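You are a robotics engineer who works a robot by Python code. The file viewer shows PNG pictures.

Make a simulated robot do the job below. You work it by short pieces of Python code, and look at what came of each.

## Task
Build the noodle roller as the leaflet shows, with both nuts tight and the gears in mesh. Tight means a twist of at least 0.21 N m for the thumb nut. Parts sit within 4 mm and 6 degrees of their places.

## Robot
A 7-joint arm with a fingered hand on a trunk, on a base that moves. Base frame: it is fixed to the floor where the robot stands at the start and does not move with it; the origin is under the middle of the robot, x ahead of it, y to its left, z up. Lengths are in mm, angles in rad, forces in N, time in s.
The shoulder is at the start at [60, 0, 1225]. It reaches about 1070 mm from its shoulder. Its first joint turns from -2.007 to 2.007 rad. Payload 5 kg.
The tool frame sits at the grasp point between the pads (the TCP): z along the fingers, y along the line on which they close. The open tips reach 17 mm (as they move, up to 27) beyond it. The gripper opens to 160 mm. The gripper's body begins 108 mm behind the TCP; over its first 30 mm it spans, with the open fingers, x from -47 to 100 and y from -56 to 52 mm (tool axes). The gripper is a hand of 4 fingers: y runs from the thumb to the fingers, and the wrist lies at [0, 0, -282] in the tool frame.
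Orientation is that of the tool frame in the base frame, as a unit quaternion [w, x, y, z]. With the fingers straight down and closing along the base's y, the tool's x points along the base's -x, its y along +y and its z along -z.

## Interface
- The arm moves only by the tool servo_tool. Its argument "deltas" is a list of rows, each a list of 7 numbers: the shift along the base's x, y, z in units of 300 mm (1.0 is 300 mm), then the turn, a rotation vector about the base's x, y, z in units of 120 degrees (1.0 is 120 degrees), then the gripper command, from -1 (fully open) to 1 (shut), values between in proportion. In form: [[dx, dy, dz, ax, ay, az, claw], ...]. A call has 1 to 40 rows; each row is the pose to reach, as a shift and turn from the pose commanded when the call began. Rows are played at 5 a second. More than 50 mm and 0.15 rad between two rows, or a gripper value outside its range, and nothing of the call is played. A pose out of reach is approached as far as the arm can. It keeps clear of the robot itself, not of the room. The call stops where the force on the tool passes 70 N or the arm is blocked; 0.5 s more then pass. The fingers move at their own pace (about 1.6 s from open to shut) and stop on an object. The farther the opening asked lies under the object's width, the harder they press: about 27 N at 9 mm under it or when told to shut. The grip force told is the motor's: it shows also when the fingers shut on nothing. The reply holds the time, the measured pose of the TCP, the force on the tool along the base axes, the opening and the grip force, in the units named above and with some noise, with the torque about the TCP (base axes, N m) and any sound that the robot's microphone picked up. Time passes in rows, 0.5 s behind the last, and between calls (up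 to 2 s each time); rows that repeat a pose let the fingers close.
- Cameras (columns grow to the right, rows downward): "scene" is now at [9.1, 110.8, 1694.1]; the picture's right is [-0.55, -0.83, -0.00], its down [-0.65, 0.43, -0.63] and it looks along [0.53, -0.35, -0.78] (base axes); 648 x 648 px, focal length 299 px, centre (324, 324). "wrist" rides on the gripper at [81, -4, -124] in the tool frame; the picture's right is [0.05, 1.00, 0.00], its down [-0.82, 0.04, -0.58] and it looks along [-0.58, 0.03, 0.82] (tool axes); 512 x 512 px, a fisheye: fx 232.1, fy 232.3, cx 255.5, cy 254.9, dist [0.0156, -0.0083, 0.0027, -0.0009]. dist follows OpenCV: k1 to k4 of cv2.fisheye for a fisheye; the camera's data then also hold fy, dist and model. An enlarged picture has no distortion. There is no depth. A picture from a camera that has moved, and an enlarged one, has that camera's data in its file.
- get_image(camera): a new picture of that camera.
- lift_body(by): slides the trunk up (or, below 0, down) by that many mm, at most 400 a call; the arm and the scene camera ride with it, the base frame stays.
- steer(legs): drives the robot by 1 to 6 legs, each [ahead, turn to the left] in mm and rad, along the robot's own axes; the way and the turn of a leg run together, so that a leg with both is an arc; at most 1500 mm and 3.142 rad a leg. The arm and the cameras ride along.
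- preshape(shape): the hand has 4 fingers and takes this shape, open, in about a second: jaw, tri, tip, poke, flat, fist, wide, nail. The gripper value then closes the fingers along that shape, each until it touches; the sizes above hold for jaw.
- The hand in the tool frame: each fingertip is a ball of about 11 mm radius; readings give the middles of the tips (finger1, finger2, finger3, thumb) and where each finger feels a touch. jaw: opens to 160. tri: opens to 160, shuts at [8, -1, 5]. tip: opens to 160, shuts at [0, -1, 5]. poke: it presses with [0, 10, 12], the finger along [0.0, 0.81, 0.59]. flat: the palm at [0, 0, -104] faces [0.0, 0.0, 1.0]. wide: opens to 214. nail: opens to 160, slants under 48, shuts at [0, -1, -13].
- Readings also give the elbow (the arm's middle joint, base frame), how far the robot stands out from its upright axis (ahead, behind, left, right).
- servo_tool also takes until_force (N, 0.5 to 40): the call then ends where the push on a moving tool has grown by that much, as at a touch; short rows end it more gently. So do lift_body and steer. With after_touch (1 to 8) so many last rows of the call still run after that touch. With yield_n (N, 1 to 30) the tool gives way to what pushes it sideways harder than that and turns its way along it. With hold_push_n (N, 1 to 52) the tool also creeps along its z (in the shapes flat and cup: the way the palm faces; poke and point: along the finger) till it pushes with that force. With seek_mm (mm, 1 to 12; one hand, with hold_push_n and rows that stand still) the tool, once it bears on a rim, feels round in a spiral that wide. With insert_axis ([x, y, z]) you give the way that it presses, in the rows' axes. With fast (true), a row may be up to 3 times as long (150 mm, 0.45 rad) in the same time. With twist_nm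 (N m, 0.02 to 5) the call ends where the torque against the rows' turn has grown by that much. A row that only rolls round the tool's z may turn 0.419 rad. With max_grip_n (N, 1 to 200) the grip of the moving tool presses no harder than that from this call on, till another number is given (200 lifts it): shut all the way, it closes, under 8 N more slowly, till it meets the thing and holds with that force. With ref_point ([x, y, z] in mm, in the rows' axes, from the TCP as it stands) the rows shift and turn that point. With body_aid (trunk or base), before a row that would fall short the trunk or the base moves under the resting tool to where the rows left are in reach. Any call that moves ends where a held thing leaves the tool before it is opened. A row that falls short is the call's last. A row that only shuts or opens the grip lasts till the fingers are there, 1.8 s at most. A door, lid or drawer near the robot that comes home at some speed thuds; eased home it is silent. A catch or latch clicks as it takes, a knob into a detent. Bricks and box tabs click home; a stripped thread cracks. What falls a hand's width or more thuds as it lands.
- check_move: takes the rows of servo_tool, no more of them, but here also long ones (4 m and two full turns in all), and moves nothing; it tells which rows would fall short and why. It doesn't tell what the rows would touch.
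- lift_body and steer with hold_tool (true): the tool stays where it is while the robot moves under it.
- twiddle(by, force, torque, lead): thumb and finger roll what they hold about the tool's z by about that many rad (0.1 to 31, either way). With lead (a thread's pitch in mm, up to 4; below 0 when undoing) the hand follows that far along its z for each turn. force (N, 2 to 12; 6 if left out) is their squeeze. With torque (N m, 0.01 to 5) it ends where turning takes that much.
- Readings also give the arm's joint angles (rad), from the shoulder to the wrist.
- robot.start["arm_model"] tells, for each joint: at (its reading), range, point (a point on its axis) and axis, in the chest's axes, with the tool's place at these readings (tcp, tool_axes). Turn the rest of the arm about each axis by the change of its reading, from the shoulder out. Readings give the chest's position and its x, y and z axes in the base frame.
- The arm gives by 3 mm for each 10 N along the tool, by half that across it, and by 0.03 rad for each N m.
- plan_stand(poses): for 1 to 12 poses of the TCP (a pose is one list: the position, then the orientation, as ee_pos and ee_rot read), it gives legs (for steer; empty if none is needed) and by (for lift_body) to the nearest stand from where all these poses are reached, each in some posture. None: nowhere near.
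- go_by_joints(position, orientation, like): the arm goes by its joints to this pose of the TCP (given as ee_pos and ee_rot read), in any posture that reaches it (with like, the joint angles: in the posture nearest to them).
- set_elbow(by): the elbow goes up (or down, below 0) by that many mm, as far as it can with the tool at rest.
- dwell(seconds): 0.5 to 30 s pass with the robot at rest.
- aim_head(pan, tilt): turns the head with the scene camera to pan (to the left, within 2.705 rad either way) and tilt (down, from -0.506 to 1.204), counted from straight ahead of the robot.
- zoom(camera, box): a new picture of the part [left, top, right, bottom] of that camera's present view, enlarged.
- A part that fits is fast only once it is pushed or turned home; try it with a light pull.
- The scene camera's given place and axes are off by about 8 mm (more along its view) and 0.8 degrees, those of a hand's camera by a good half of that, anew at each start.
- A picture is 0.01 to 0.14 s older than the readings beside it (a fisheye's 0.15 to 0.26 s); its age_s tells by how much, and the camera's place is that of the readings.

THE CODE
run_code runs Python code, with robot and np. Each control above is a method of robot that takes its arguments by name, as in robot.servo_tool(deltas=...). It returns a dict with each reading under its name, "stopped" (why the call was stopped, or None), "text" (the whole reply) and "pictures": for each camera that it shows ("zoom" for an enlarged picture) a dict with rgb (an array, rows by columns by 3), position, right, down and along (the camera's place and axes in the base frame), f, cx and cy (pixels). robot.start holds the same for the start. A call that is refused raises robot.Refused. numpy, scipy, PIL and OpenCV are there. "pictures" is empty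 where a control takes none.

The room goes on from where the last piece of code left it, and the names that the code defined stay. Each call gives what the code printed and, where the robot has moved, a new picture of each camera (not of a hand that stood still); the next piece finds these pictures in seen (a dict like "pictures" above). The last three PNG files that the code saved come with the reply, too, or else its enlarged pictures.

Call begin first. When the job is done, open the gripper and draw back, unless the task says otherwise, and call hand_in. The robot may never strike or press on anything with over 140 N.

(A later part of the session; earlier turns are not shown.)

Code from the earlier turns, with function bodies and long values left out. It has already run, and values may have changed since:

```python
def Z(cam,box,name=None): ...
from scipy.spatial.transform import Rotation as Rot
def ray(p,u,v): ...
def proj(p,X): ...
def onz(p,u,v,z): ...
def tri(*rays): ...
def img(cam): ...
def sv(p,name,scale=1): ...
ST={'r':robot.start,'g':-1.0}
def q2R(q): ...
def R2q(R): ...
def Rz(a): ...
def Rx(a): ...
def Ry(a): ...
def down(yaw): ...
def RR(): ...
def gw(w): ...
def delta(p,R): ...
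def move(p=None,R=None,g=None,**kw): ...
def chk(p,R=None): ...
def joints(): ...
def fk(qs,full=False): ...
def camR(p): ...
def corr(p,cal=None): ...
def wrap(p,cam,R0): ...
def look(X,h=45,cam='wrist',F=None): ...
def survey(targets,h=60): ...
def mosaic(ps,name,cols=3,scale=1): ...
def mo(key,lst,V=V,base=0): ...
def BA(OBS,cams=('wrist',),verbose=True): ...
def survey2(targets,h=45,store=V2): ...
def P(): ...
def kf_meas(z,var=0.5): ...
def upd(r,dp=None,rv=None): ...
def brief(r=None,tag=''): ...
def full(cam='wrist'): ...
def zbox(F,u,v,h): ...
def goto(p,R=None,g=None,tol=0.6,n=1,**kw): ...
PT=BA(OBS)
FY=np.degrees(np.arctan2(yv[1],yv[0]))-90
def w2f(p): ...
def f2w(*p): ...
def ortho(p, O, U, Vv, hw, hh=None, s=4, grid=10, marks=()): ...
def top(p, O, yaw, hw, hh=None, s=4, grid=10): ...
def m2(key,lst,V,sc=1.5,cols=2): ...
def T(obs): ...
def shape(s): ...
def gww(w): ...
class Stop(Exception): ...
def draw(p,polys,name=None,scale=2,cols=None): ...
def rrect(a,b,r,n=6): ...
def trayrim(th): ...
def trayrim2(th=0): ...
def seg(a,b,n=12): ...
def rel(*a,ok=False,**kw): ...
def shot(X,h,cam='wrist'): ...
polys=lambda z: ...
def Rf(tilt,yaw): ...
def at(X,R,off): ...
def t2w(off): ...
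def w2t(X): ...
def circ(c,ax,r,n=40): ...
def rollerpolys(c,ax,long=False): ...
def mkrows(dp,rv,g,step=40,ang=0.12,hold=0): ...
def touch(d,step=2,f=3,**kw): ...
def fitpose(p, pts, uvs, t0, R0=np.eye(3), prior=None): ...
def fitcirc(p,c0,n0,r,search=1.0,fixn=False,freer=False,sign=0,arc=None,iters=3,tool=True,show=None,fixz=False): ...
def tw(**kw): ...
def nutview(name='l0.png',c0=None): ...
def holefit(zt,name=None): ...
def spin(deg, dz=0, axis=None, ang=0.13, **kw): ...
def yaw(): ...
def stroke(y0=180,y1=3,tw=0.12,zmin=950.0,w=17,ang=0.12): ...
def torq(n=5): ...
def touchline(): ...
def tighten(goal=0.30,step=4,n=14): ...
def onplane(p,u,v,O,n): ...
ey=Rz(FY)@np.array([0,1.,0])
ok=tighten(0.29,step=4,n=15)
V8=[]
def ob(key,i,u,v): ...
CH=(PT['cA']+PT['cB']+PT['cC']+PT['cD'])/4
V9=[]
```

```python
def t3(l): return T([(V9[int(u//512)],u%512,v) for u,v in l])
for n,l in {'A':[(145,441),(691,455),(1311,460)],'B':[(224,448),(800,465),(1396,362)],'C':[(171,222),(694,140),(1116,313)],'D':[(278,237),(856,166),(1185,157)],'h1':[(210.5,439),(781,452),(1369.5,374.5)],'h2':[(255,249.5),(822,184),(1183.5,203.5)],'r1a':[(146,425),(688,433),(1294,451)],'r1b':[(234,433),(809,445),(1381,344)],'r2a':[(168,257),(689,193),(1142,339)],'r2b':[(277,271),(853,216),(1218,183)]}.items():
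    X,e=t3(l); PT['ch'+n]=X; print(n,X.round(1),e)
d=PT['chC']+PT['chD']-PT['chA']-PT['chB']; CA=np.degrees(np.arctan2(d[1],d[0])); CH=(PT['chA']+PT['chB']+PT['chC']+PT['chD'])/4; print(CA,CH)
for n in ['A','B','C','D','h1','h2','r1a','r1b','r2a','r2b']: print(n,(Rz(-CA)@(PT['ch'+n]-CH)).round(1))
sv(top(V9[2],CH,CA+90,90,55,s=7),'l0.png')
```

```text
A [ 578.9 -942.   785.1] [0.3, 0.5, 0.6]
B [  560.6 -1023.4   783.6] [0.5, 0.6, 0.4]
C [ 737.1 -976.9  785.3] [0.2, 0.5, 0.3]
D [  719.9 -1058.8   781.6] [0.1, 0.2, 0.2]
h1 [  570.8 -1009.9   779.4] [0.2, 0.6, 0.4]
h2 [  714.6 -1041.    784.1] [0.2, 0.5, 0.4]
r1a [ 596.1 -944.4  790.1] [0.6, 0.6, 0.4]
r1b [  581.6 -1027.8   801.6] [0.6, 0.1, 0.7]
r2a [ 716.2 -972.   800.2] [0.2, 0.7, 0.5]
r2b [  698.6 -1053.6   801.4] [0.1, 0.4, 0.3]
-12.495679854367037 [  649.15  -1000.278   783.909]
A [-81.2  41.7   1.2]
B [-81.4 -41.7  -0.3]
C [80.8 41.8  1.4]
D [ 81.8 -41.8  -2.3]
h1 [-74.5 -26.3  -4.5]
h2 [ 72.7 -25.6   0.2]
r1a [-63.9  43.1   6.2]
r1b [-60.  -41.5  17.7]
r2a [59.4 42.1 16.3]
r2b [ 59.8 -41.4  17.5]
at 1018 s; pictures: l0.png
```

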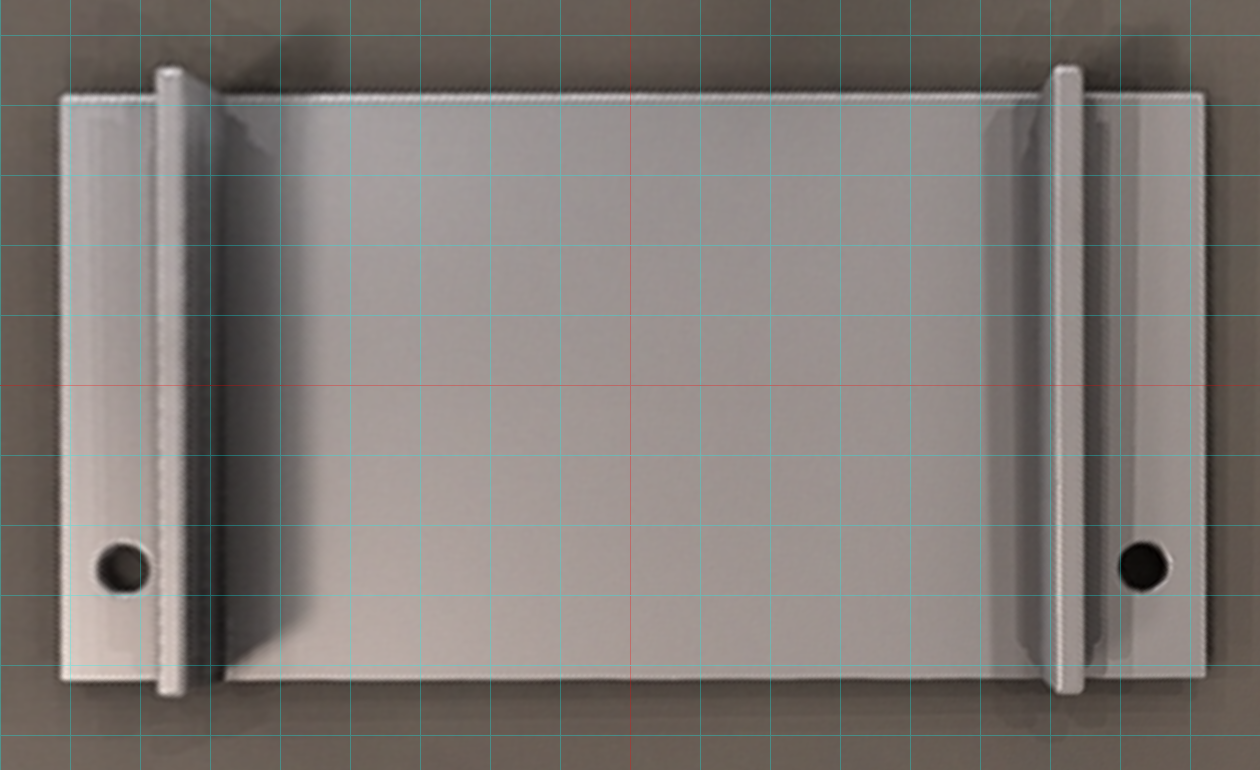

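```python
CH=np.array([CH[0],CH[1],783.0])+Rz(CA)@[0.3,0,0]
R1=down(CA+90)
goto(at(CH,R1,[0,-1,60]),R1,g=gw(140)); joints(); print(ST['r']['fingertips'])
rel((0,0,-32),step=10,until_force=3)
r=touch((0,0,-14),step=1.5,f=2.5)
rel((0,0,1.0),hold=1)
r=rel(g=gw(127),hold=1,ok=True); r=rel(g=gw(108),hold=4,max_grip_n=20); print(r['fingertips'])
r=rel((0,0,10),step=3,hold=2); print(r['fingertips'])
a0=full()
for d in [(0,25,0),(0,-25,0),(25,0,0),(-25,0,0)]: r=rel(d,step=12)
upd(robot.dwell(seconds=3)); brief()
a1=full(); mosaic([a0,a1],'l0.png',cols=2,scale=1.5)
```

```text
t 1020.4 p [  647.9 -1000.    842.5] q [0.0, -0.624, 0.781, -0.001] F [-0.9, -0.1, 0.3] T [0.01, -0.01, -0.01] w 139.0 gf 0.0 | stop: None | 
J [1.101, 1.255, 0.981, 1.084, 2.58, -1.471, 0.375] elbow [290.6, -866.3, 1231.5] trunk [-738.0, 252.0] xy [51.5, -533.7, -0.056] out [723.0, 302.0, 345.0, 539.0]
[[30.4, 81.0, 5.6], [-0.4, 81.1, 7.2], [-29.9, 81.2, 6.4], [0.1, -81.8, 3.6]]
 t 1022.2 p [  648.4 -1000.4   811.1] q [0.0, -0.624, 0.781, -0.001] F [-0.9, -0.5, 0.2] T [-0.03, 0.02, 0.02] w 139.0 gf 0.0 | stop: None | 
 t 1024.5 p [ 648.3 -999.9  797.8] q [0.0, -0.624, 0.781, -0.001] F [0.6, 0.6, 2.0] T [0.02, 0.07, 0.0] w 139.0 gf 0.0 | stop: None | touch: [[29.5, 81.4, 15.8], [0.2, 81.2, 16.6], -, [0.2, -81.6, 16.2]]
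 t 1024.9 p [ 648.3 -999.9  798.8] q [-0.001, -0.624, 0.781, 0.0] F [0.0, -0.9, 0.9] T [0.0, 0.06, -0.03] w 139.6 gf 0.0 | stop: None | touch: [[29.8, 81.1, 15.7], [-0.2, 80.8, 15.5], -, -]
 t 1025.8 p [ 648.2 -999.6  799.1] q [0.0, -0.624, 0.781, -0.001] F [-1.0, -0.2, 2.1] T [-0.04, 0.05, 0.01] w 129.3 gf 15.5 | stop: None | mean force: [-0.7, 0.19, 1.23] ; touch: [[29.7, 78.0, 16.6], [-0.8, 77.9, 17.0], [-31.3, 79.4, 17.0], [1.4, -77.4, 12.8]]
 t 1027.0 p [ 648.2 -999.6  799.1] q [0.0, -0.624, 0.781, -0.001] F [-0.4, -0.8, 1.0] T [-0.02, 0.05, 0.04] w 127.4 gf 20.4 | stop: None | mean force: [-1.01, 0.1, 1.54] ; touch: [[29.0, 77.8, 17.8], [-0.7, 78.0, 17.6], [-31.2, 79.1, 16.4], [0.9, -79.8, 14.0]]
[[30.5, 72.2, 7.1], [0.5, 73.8, 6.8], [-30.3, 74.3, 6.0], [-0.2, -76.0, 4.7]]
 t 1028.5 p [  648.1 -1000.    809.1] q [0.0, -0.624, 0.781, -0.001] F [-0.3, 1.5, -1.1] T [0.01, 0.01, 0.02] w 126.7 gf 19.8 | stop: None | mean force: [0.28, -0.37, -1.79] ; touch: [[29.3, 77.8, 18.1], [-0.5, 78.6, 18.1], [-31.2, 78.0, 17.1], [0.4, -79.8, 12.2]]
[[30.5, 72.2, 7.1], [-1.1, 73.7, 7.2], [-30.4, 72.6, 5.8], [-0.2, -76.0, 4.7]]
 t 1029.6 p [ 648.2 -974.8  809. ] q [0.003, -0.624, 0.781, 0.002] F [-0.1, -0.3, -0.9] T [0.01, -0.01, 0.01] w 126.7 gf 20.1 | stop: None | touch: [[29.2, 78.4, 18.2], [-1.6, 78.1, 18.5], [-31.1, 78.1, 17.0], [-0.1, -79.6, 12.5]]
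 t 1030.9 p [ 648.3 -999.5  808.6] q [0.004, -0.625, 0.781, 0.002] F [0.5, -0.4, -1.9] T [-0.02, 0.0, -0.01] w 126.7 gf 20.1 | stop: None | touch: [[28.5, 77.8, 17.6], [-0.8, 78.2, 17.5], [-30.6, 78.6, 17.1], [1.6, -79.6, 13.3]]
 t 1032.1 p [ 673.6 -999.   808.8] q [0.002, -0.625, 0.781, 0.003] F [0.1, 0.4, -1.9] T [0.03, 0.04, -0.01] w 126.7 gf 20.5 | stop: None | touch: [[28.8, 77.3, 18.2], [-0.6, 77.5, 17.4], [-30.8, 77.0, 16.8], [0.5, -79.5, 13.1]]
 t 1033.2 p [ 648.  -999.3  809. ] q [0.004, -0.625, 0.781, 0.001] F [0.1, 0.4, -1.6] T [0.01, 0.02, 0.03] w 120.8 gf 20.6 | stop: None | touch: [[30.1, 61.9, 7.1], [0.2, 61.1, 7.1], [-30.9, 61.5, 6.7], [-0.2, -62.7, 4.6]]
 t 1036.2 p [ 647.  -999.3  809.4] q [0.003, -0.625, 0.781, 0.002] F [-0.7, -0.4, -0.2] T [0.02, -0.02, -0.01] w 120.0 gf 19.6 | stop: None | mean force: [0.14, 0.05, -1.5] ; touch: [[30.1, 60.8, 6.6], [0.4, 61.3, 7.2], [-30.3, 61.2, 7.1], [-0.6, -63.2, 5.7]]
at 1036 s; pictures: scene, wrist, l0.png
```

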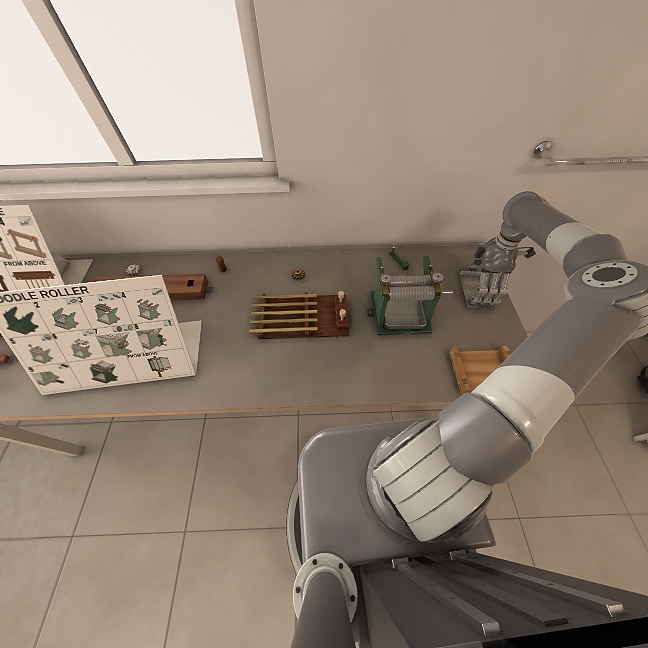

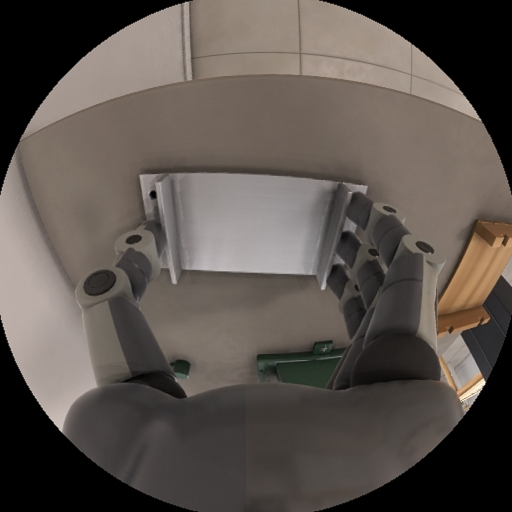

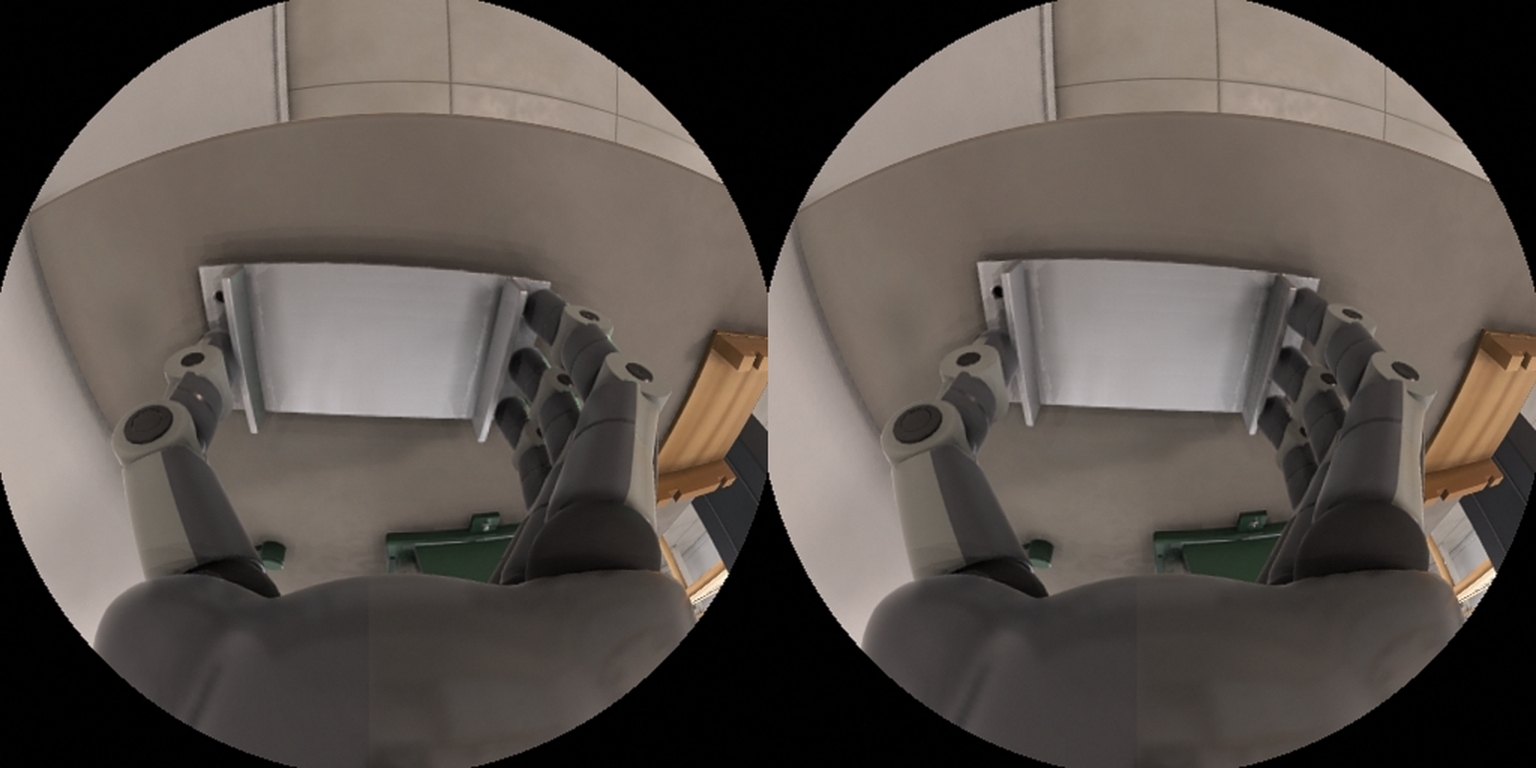

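```python
r=touch((0,0,-12),step=1.0,f=2.5)
rel(g=gw(128),hold=3)
r=touch((0,0,-8),step=0.8,f=2.5)
rel((0,0,0.8),hold=1)
r=rel(g=gw(108),hold=5,max_grip_n=20); print(r['fingertips'])
r=rel((0,0,10),step=3,hold=2); print(r['fingertips'])
a0=full()
for d in [(0,25,0),(0,-25,0),(25,0,0),(-25,0,0)]: r=rel(d,step=12)
upd(robot.dwell(seconds=2)); brief()
a1=full(); a=zbox(a1,254,225,122); sv(a,'l0.png',2)
print(np.abs(a0['rgb'].astype(int)-a1['rgb'])[170:290,135:370].mean())
```

```text
t 1038.0 p [ 648.4 -999.9  806. ] q [0.004, -0.625, 0.781, 0.001] F [0.3, -0.6, -1.1] T [-0.02, -0.01, 0.0] w 119.8 gf 19.8 | stop: stopped in row 6: the force on the tool changed by as much as was asked; the commanded pose now lies on the row's line, as far along as the tool got | touch: [[29.3, 61.0, 7.3], [0.0, 60.6, 7.1], [-30.0, 60.4, 7.5], [0.0, -63.7, 3.9]] ; stopped in row 6: the force on the tool changed by as much as was asked; the commanded pose now lies on the row's line, as far along as the tool got
 t 1039.5 p [ 648.2 -999.6  805.8] q [0.003, -0.625, 0.781, 0.001] F [0.7, 0.0, -0.2] T [-0.01, 0.02, 0.01] w 128.0 gf 0.0 | stop: None | mean force: [0.01, 0.03, -0.13]
 t 1041.8 p [  649.  -1000.4   799.8] q [0.003, -0.625, 0.781, 0.001] F [0.8, -0.3, 0.6] T [0.04, 0.05, -0.02] w 126.6 gf 0.0 | stop: stopped in row 9: the force on the tool changed by as much as was asked; the commanded pose now lies on the row's line, as far along as the tool got | touch: [-, -, [-22.7, 79.9, 18.0], -] ; stopped in row 9: the force on the tool changed by as much as was asked; the commanded pose now lies on the row's line, as far along as the tool got
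 t 1042.3 p [ 649.1 -999.8  800.8] q [0.003, -0.625, 0.781, 0.001] F [0.1, 0.2, 0.2] T [0.02, 0.0, 0.01] w 126.6 gf 0.1 | stop: None | 
 t 1044.3 p [ 649.2 -999.7  800.9] q [0.003, -0.625, 0.781, 0.001] F [1.2, 0.0, 0.2] T [-0.02, 0.02, 0.0] w 117.9 gf 19.7 | stop: None | mean force: [0.33, -0.02, 0.48] ; touch: [[31.4, 62.7, 7.1], [-0.3, 61.0, 7.4], [-30.5, 60.5, 6.6], [0.5, -63.1, 2.5]]
[[30.1, 69.4, 5.8], [-0.1, 69.4, 6.9], [-30.0, 68.5, 5.6], [0.3, -72.4, 4.0]]
 t 1045.8 p [ 649.  -999.7  811. ] q [0.003, -0.625, 0.781, 0.001] F [-0.2, -1.0, -1.7] T [-0.04, -0.02, 0.0] w 117.8 gf 20.3 | stop: None | mean force: [0.28, -0.15, -1.25] ; touch: [[31.4, 60.5, 7.2], [-0.4, 60.9, 7.0], [-29.7, 60.9, 7.2], [0.3, -63.0, 2.6]]
[[30.2, 69.3, 7.2], [-0.1, 69.4, 6.9], [-30.0, 68.5, 5.6], [0.3, -72.4, 4.0]]
 t 1047.1 p [ 648.8 -974.7  811.2] q [0.003, -0.624, 0.781, 0.002] F [0.2, 0.6, -0.5] T [-0.01, 0.0, -0.01] w 117.8 gf 20.1 | stop: None | touch: [[30.8, 61.2, 6.9], [0.3, 61.6, 7.3], [-29.6, 60.9, 7.8], [-0.3, -62.3, 3.1]]
 t 1048.1 p [ 648.8 -999.8  811.4] q [0.004, -0.625, 0.781, 0.003] F [0.6, -0.2, -1.6] T [0.0, -0.02, 0.01] w 117.8 gf 19.8 | stop: None | touch: [[30.9, 61.7, 6.8], [0.4, 61.0, 7.0], [-29.8, 61.0, 6.8], [0.0, -63.1, 2.7]]
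 t 1049.4 p [  673.4 -1000.4   810.9] q [0.003, -0.625, 0.781, 0.003] F [0.4, 0.0, -0.8] T [0.0, -0.01, -0.01] w 117.8 gf 19.8 | stop: None | touch: [[31.3, 60.5, 5.9], [0.3, 61.1, 6.7], [-29.7, 61.9, 7.0], [-0.2, -63.3, 2.8]]
 t 1050.5 p [  648.8 -1000.1   811. ] q [0.004, -0.624, 0.781, 0.001] F [-0.1, -0.1, -0.6] T [-0.01, 0.0, 0.0] w 117.8 gf 20.2 | stop: None | touch: [[31.0, 60.4, 7.6], [0.1, 61.4, 7.2], [-29.8, 61.2, 6.7], [-0.8, -63.7, 3.6]]
 t 1052.5 p [  648.8 -1000.    810.8] q [0.003, -0.624, 0.781, 0.002] F [0.4, -0.7, -1.6] T [0.01, -0.03, -0.01] w 117.8 gf 19.8 | stop: None | mean force: [0.1, -0.02, -1.35] ; touch: [[31.3, 61.2, 6.5], [0.1, 60.9, 8.1], [-30.2, 61.9, 6.5], [0.3, -62.8, 3.6]]
5.389456264775414
at 1053 s; pictures: scene, wrist, l0.png
```

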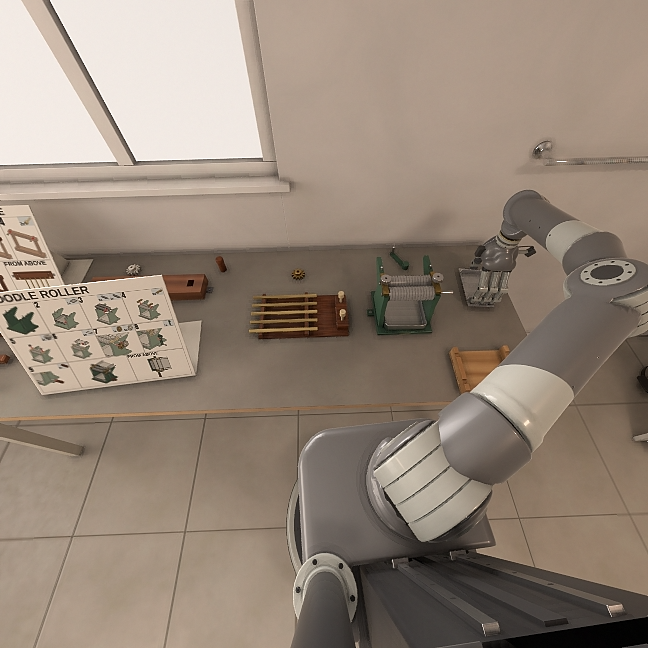

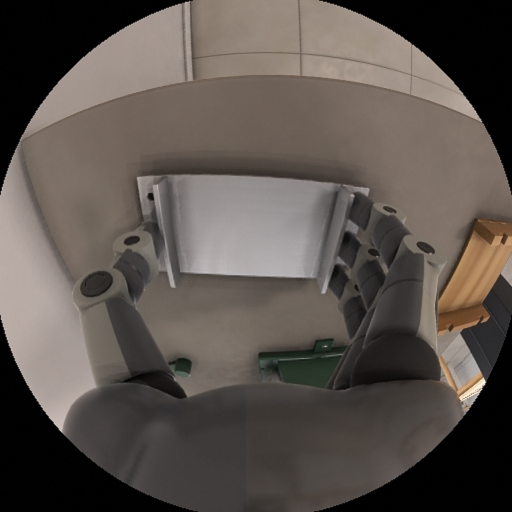

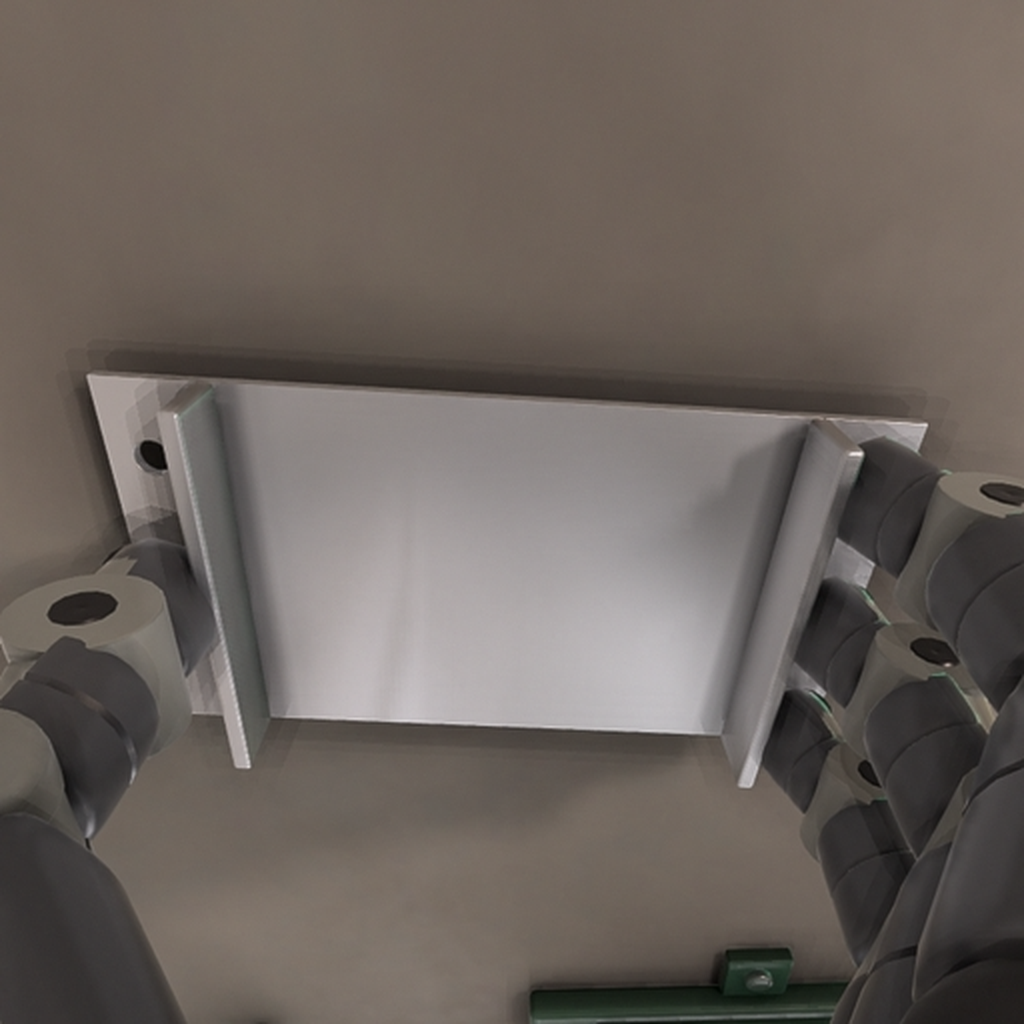

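```python
CHP=[(41.7,-81.4,0),(41.7,81.4,0),(41.7,-60,-18),(41.7,60,-18),(-41.7,-60,-18),(-41.7,60,-18),(-41.7,-58,0),(-41.7,58,0),(26,-73,0)]
tch,Rch=fitpose(a,CHP,np.array([(87,375),(927,424),(168,412),(856,454),(242,767),(745,786),(271,717),(722,735),(153,455)])/2,[0,0,17])
rel((0,0,60),step=8)
goto([CH[0],CH[1],1000],R1,n=0,step=12)
goto(f2w(88,-150,1000),Rf(0,40),n=0,step=12,ang=0.06)
goto(f2w(88,0,1000),Rf(0,0),n=0,step=12,ang=0.06)
goto(f2w(88,0,965),Rf(0,0),step=10); joints()
upd(robot.dwell(seconds=0.5)); a1=full(); a=zbox(a1,254,225,122); sv(a,'l0.png',2)
```

```text
t [-0.49 -0.9  17.62] rot deg [-0.12  0.58  0.25] rms 0.62
 t 1055.3 p [  649.  -1000.    871.3] q [0.003, -0.624, 0.781, 0.002] F [0.1, 0.5, -1.3] T [-0.01, 0.01, 0.01] w 117.4 gf 20.0 | stop: None | touch: [[30.8, 61.1, 6.7], [0.3, 61.5, 7.3], [-29.6, 61.7, 6.8], [-0.2, -62.9, 2.3]]
 t 1059.2 p [  649.2 -1000.1  1000.9] q [0.0, -0.628, 0.778, -0.002] F [-0.4, 0.9, -1.9] T [-0.01, 0.02, 0.03] w 117.4 gf 20.1 | stop: None | touch: [[30.3, 60.9, 7.3], [0.6, 60.1, 7.2], [-29.5, 60.7, 6.1], [-0.6, -62.9, 2.4]]
 t 1063.8 p [ 667.2 -880.   999.8] q [-0.001, -0.28, 0.96, 0.0] F [-1.3, 0.3, -0.8] T [-0.01, -0.03, 0.01] w 117.3 gf 20.6 | stop: None | touch: [[29.5, 61.4, 7.4], [-0.5, 60.8, 7.5], [-30.2, 61.1, 6.1], [0.3, -63.1, 1.4]]
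 t 1068.0 p [ 690.1 -732.5  998.5] q [0.0, 0.063, 0.998, -0.002] F [0.5, -0.1, -1.9] T [0.01, 0.0, 0.07] w 117.3 gf 19.9 | stop: None | touch: [[30.0, 61.1, 7.2], [1.2, 62.1, 6.7], [-29.8, 61.5, 6.1], [-0.1, -62.7, 1.6]]
 t 1070.2 p [ 688.  -731.5  964.9] q [0.0, 0.066, 0.998, 0.002] F [-0.2, 0.9, -0.3] T [0.01, 0.01, 0.04] w 117.3 gf 19.8 | stop: None | touch: [[29.6, 60.7, 6.6], [0.3, 61.0, 7.6], [-30.3, 60.5, 6.7], [0.0, -63.0, 1.8]]
J [0.962, 0.946, 1.133, 1.517, 2.695, -1.489, 2.375] elbow [308.9, -791.8, 1346.3] trunk [-741.0, 249.0] xy [51.5, -533.7, -0.056] out [715.0, 302.0, 345.0, 345.0]
at 1071 s; pictures: scene, wrist, l0.png
```

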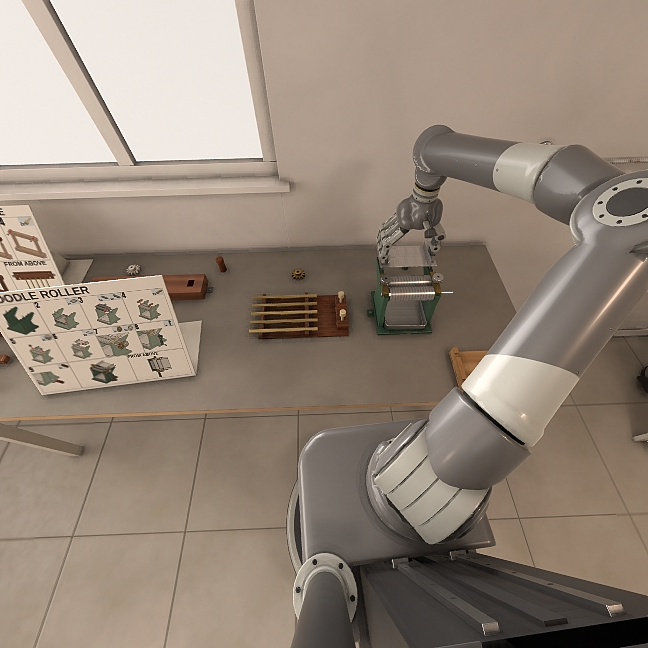

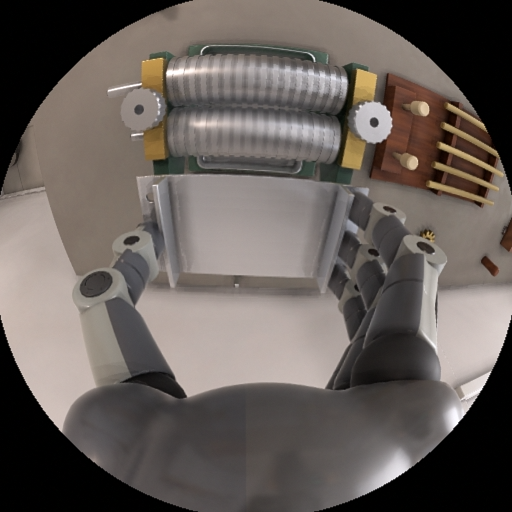

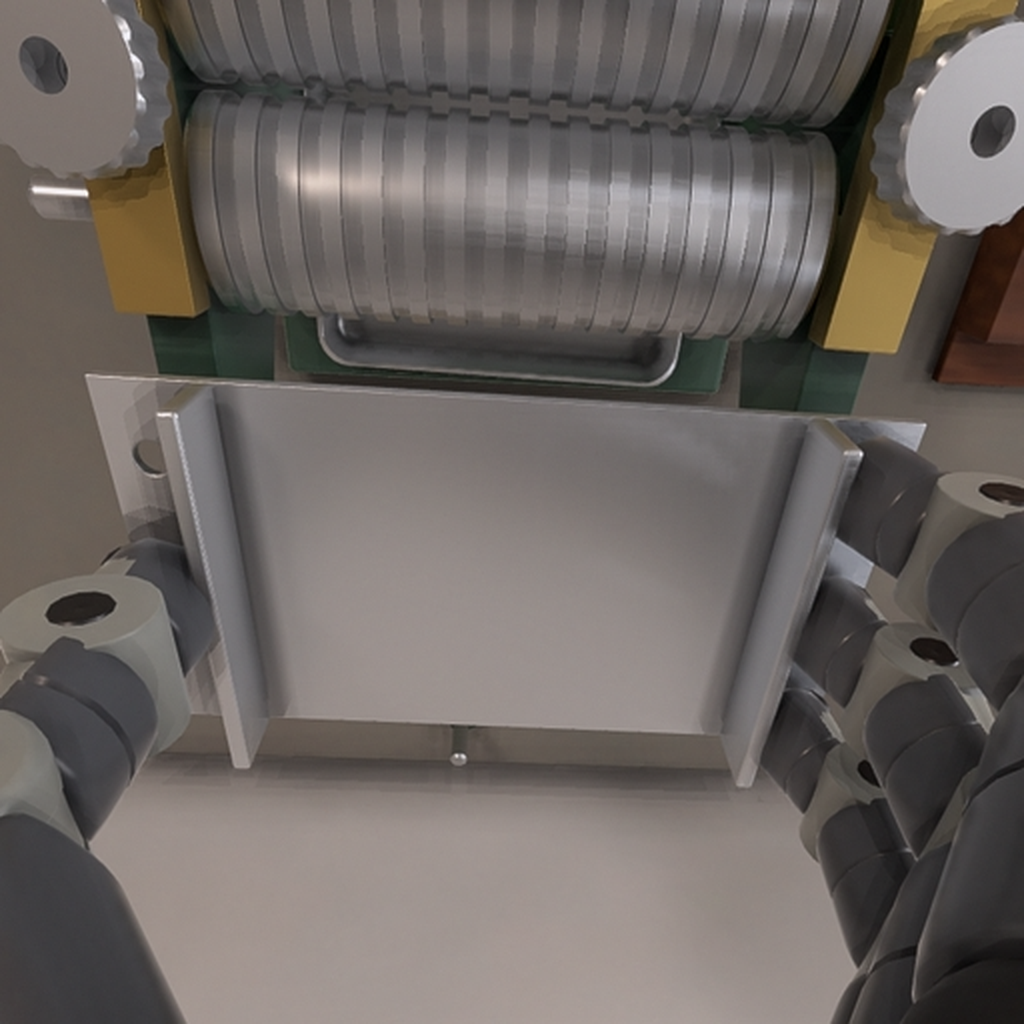

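```python
cc=[w2f(onz(corr(a),u/2,v/2,928)) for u,v in [(114,313),(197,317),(828,349),(894,352)]]; print(np.array(cc).round(1))
cc=np.array(cc); dx=cc[:,0].mean()-37.7-0.3; dy=cc[:,1].mean()-0.5; print(dx,dy)
off=tch+Rch@[26,0,3]+[0,-0.2,0]
Rp=Rf(0,0)@Rot.from_rotvec(Rot.from_matrix(Rch).as_rotvec()*[0,0,-1]).as_matrix()
goto(at(f2w(62+0.5*dx,0.5*dy,934),Rp,off),Rp,step=6,until_force=3)
r=touch((0,0,-16),step=0.8,f=2.5); print(w2f(t2w(off)))
upd(robot.dwell(seconds=0.5)); a1=full(); mosaic([zbox(a1,160,200,35),zbox(a1,355,205,35)],'l0.png',cols=2,scale=1.4)
sv(look(f2w(62,0,925),40,'scene'),'l1.png',1.5)
```

```text
[[ 38.8 -83.3 928. ]
 [ 38.7 -66.6 928. ]
 [ 38.   65.3 928. ]
 [ 37.8  79.6 928. ]]
0.3242347709194007 -1.747011261975011
 t 1072.4 p [ 688.1 -731.1  954.4] q [0.004, 0.063, 0.998, -0.002] F [0.3, 0.2, -1.2] T [0.04, 0.01, 0.04] w 117.5 gf 20.1 | stop: None | touch: [[30.3, 61.1, 7.1], [-0.2, 61.2, 7.2], [-30.0, 60.5, 6.5], [-0.2, -62.7, 2.2]]
 t 1074.9 p [ 687.9 -731.1  950.6] q [0.004, 0.064, 0.998, -0.001] F [-0.1, 3.3, -1.7] T [0.05, -0.02, -0.05] w 117.2 gf 20.2 | stop: stopped in row 10: the force on the tool changed by as much as was asked; the commanded pose now lies on the row's line, as far along as the tool got | touch: [[30.3, 60.5, 7.0], [0.6, 60.8, 7.2], [-30.2, 60.8, 6.3], [-0.1, -63.2, 2.1]] ; stopped in row 10: the force on the tool changed by as much as was asked; the commanded pose now lies on the row's line, as far along as the tool got
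[ 62.186  -0.632 930.043]
at 1075 s; pictures: scene, wrist, l0.png, l1.png
```

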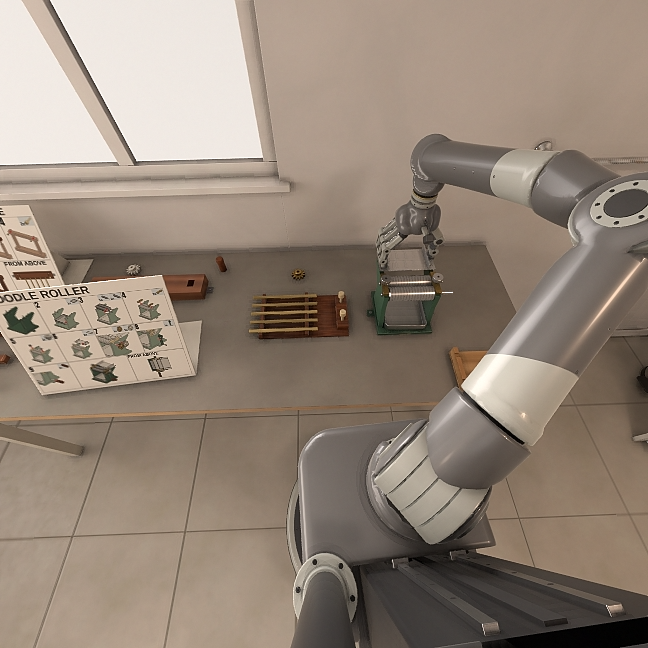

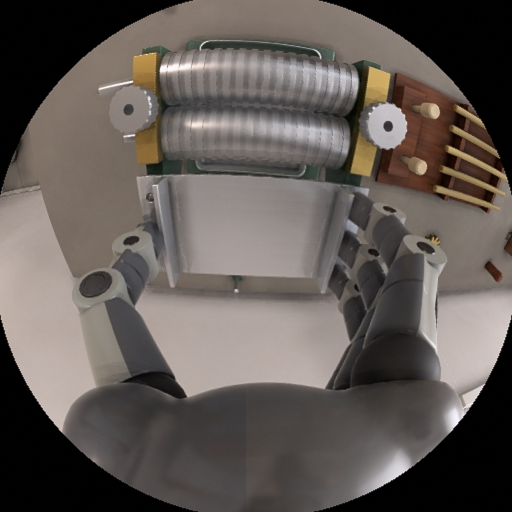

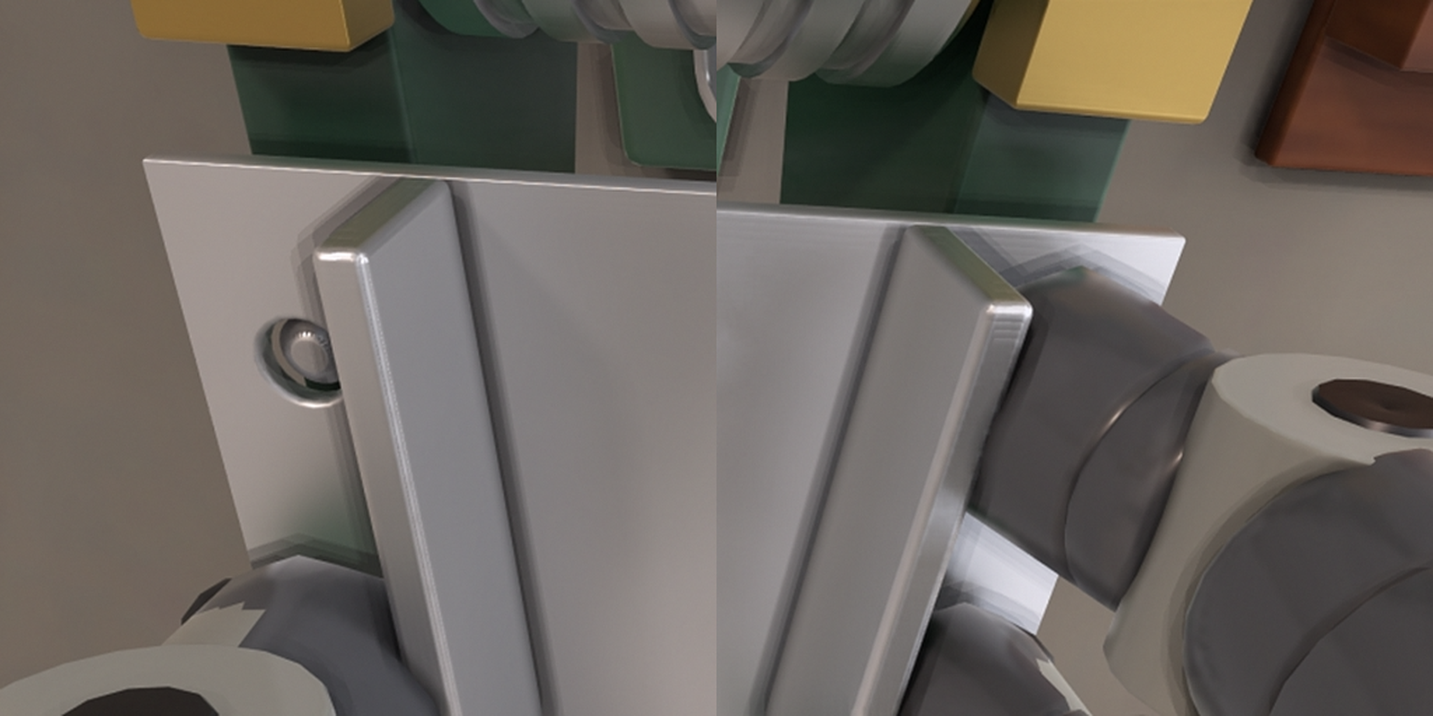

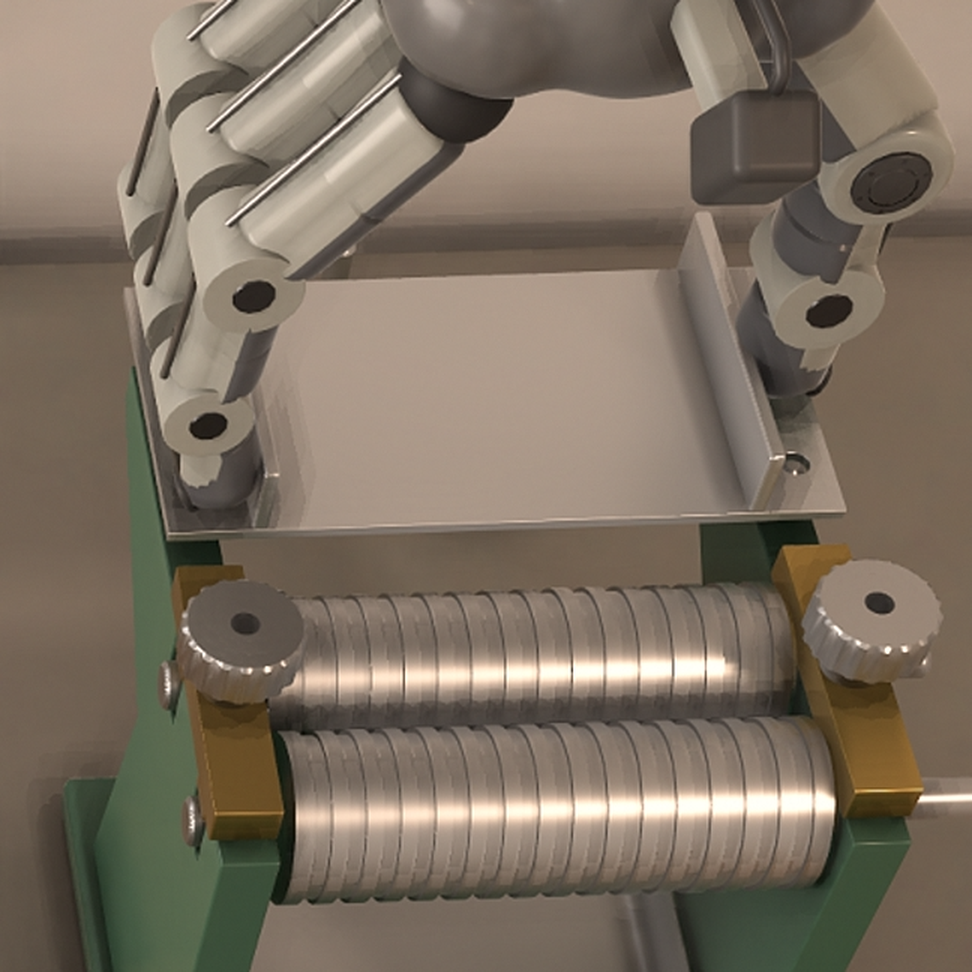

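```python
rel(Rz(FY)@[0,0.6,0],hold=2)
r=touch((0,0,-11),step=0.8,f=3.5); print(w2f(t2w(off)))
upd(robot.dwell(seconds=1)); brief(); a1=full(); mosaic([zbox(a1,160,200,35),zbox(a1,355,205,35)],'l0.png',cols=2,scale=1.4)
sv(look(f2w(62,0,925),40,'scene'),'l1.png',1.5)
```

```text
t 1076.0 p [ 687.5 -731.   950.2] q [0.004, 0.064, 0.998, -0.001] F [0.6, 2.0, -2.4] T [0.06, 0.02, -0.09] w 117.2 gf 20.2 | stop: None | mean force: [-0.49, 2.97, -1.8] ; touch: [[29.9, 60.4, 7.5], [0.6, 60.6, 6.6], [-30.0, 61.2, 5.9], [0.6, -63.3, 2.3]]
 t 1077.3 p [ 687.9 -731.   950.5] q [0.004, 0.064, 0.998, -0.001] F [0.0, 1.5, -0.4] T [0.07, 0.01, -0.05] w 117.2 gf 20.2 | stop: stopped in row 4: the force on the tool changed by as much as was asked; the commanded pose now lies on the row's line, as far along as the tool got | touch: [[30.4, 61.4, 7.3], [0.6, 60.9, 6.9], [-29.7, 60.5, 6.1], [-0.2, -62.2, 1.9]] ; stopped in row 4: the force on the tool changed by as much as was asked; the commanded pose now lies on the row's line, as far along as the tool got
[ 62.173  -0.533 929.943]
 t 1078.3 p [ 687.8 -729.8  949.1] q [0.004, 0.064, 0.998, -0.001] F [0.9, 2.0, -0.3] T [0.09, -0.01, -0.04] w 117.2 gf 20.1 | stop: None | mean force: [0.93, 1.88, -0.7] ; touch: [[29.9, 61.7, 7.8], [-0.2, 60.3, 7.4], [-29.6, 60.2, 6.5], [-0.7, -62.2, 2.2]]
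at 1078 s; pictures: scene, wrist, l0.png, l1.png
```

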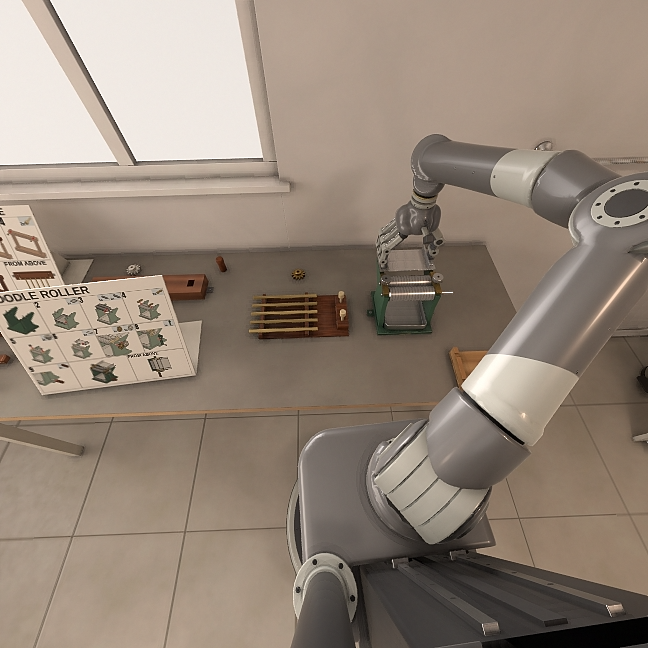

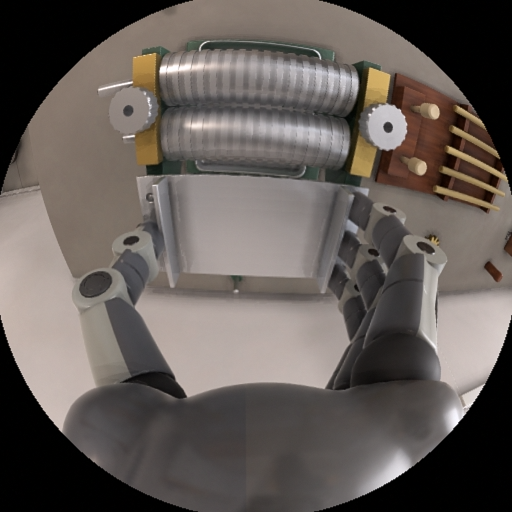

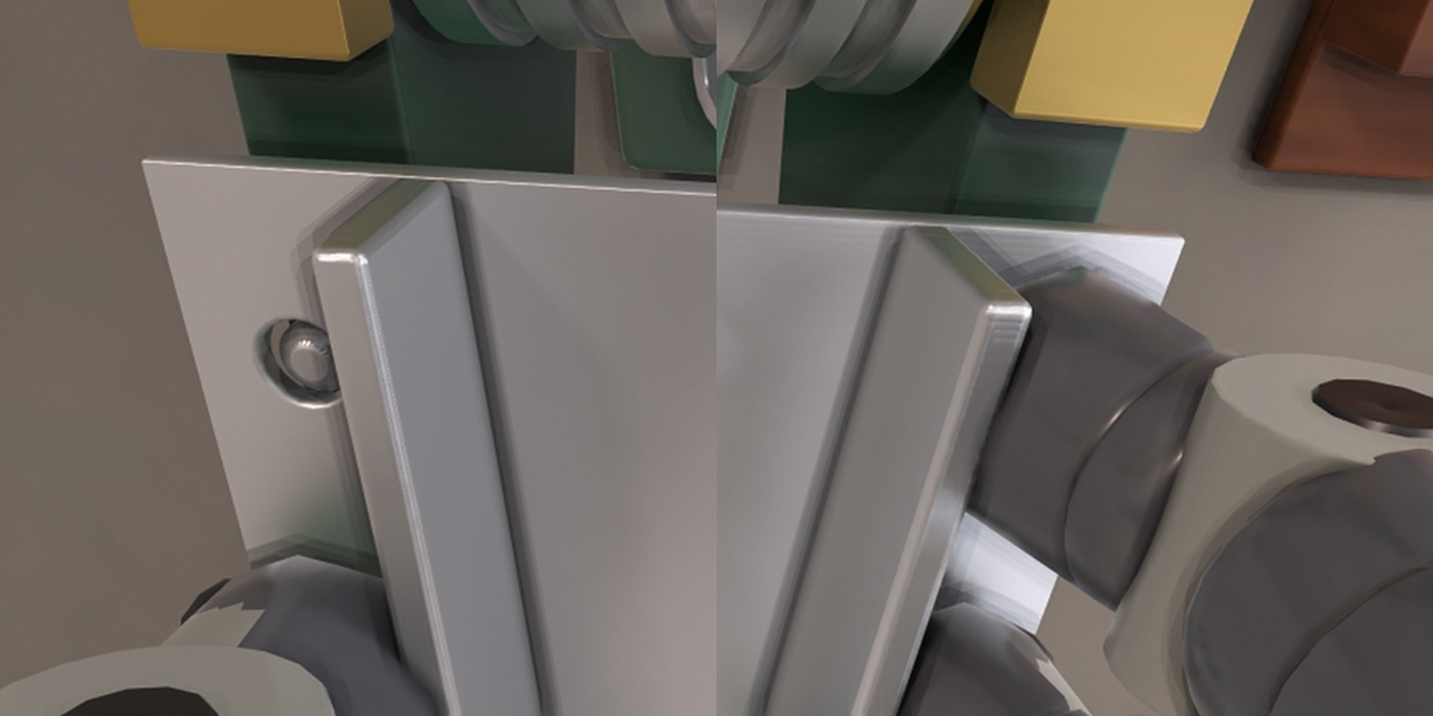

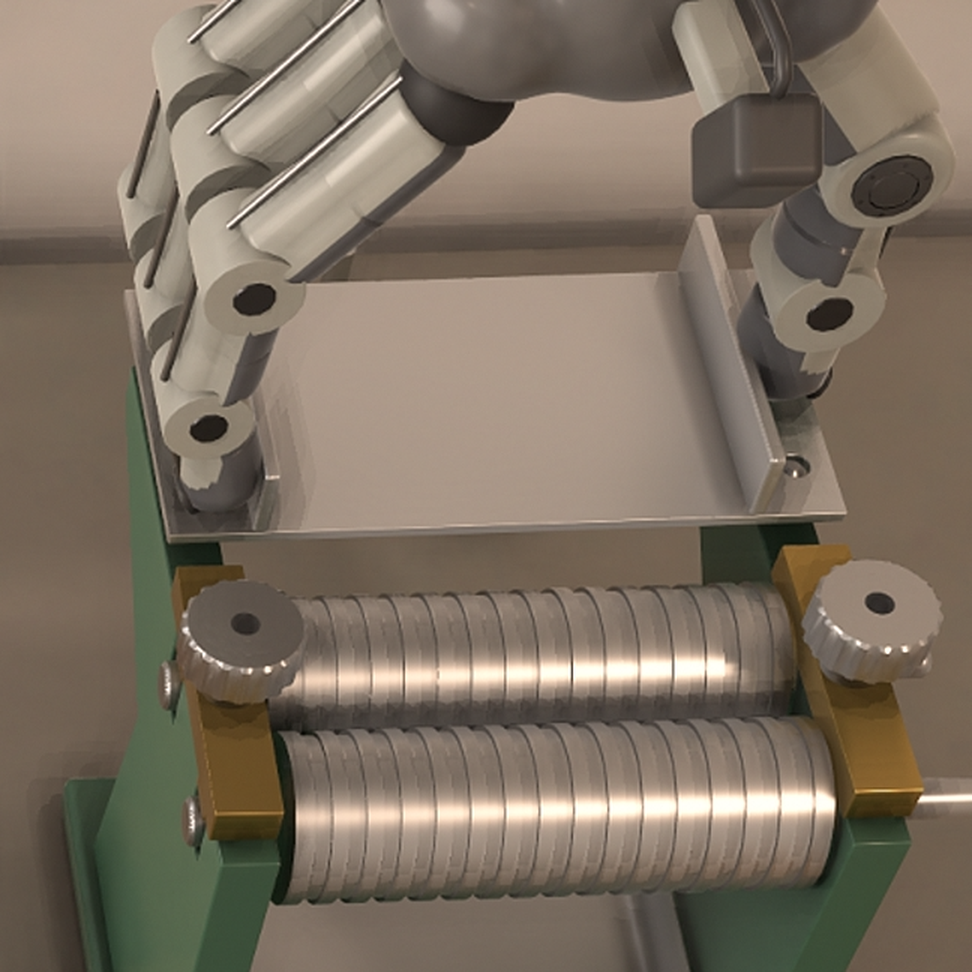

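```python
for i in range(4):
    rel(Rz(FY)@[0,0.25,-0.8],hold=1,q=True,until_force=10)
    Tm,Fm=torq(3); print(w2f(t2w(off)).round(1),'F',(Rz(-FY)@Fm).round(1),'T',(Rz(-FY)@Tm).round(3),touchline())
    if Fm[2]>4: break
a1=full(); mosaic([zbox(a1,160,200,35),zbox(a1,355,205,35)],'l0.png',cols=2,scale=1.4)
```

```text
[ 62.1  -0.4 927.8] F [0.5 2.9 1.6] T [ 0.215  0.079 -0.09 ] ['touch: [[28.3, 64.3, 10.6], [-0.1, 61.3, 6.9], [-29.9, 60.4, 6.1], [0.2, -62.9, 3.1]]']
[ 61.3   0.4 927.9] F [0.4 1.1 2.5] T [ 0.255  0.108 -0.057] ['touch: [[27.9, 66.1, 10.7], [0.7, 61.1, 7.4], [-30.3, 61.4, 5.8], [0.5, -63.4, 2.4]]']
[ 61.3   0.6 927.1] F [0.2 0.9 2.3] T [ 0.291  0.085 -0.07 ] ['touch: [[27.9, 65.5, 10.7], [0.2, 60.8, 7.1], [-30.3, 61.3, 5.7], [0.3, -62.8, 2.0]]']
[ 61.3   1.  926.3] F [0.4 0.2 3.8] T [ 0.424  0.147 -0.043] ['touch: [[28.2, 67.1, 11.3], [0.2, 61.1, 7.2], [-29.7, 60.7, 6.2], [0.6, -63.9, 2.0]]']
at 1087 s; pictures: scene, wrist, l0.png
```

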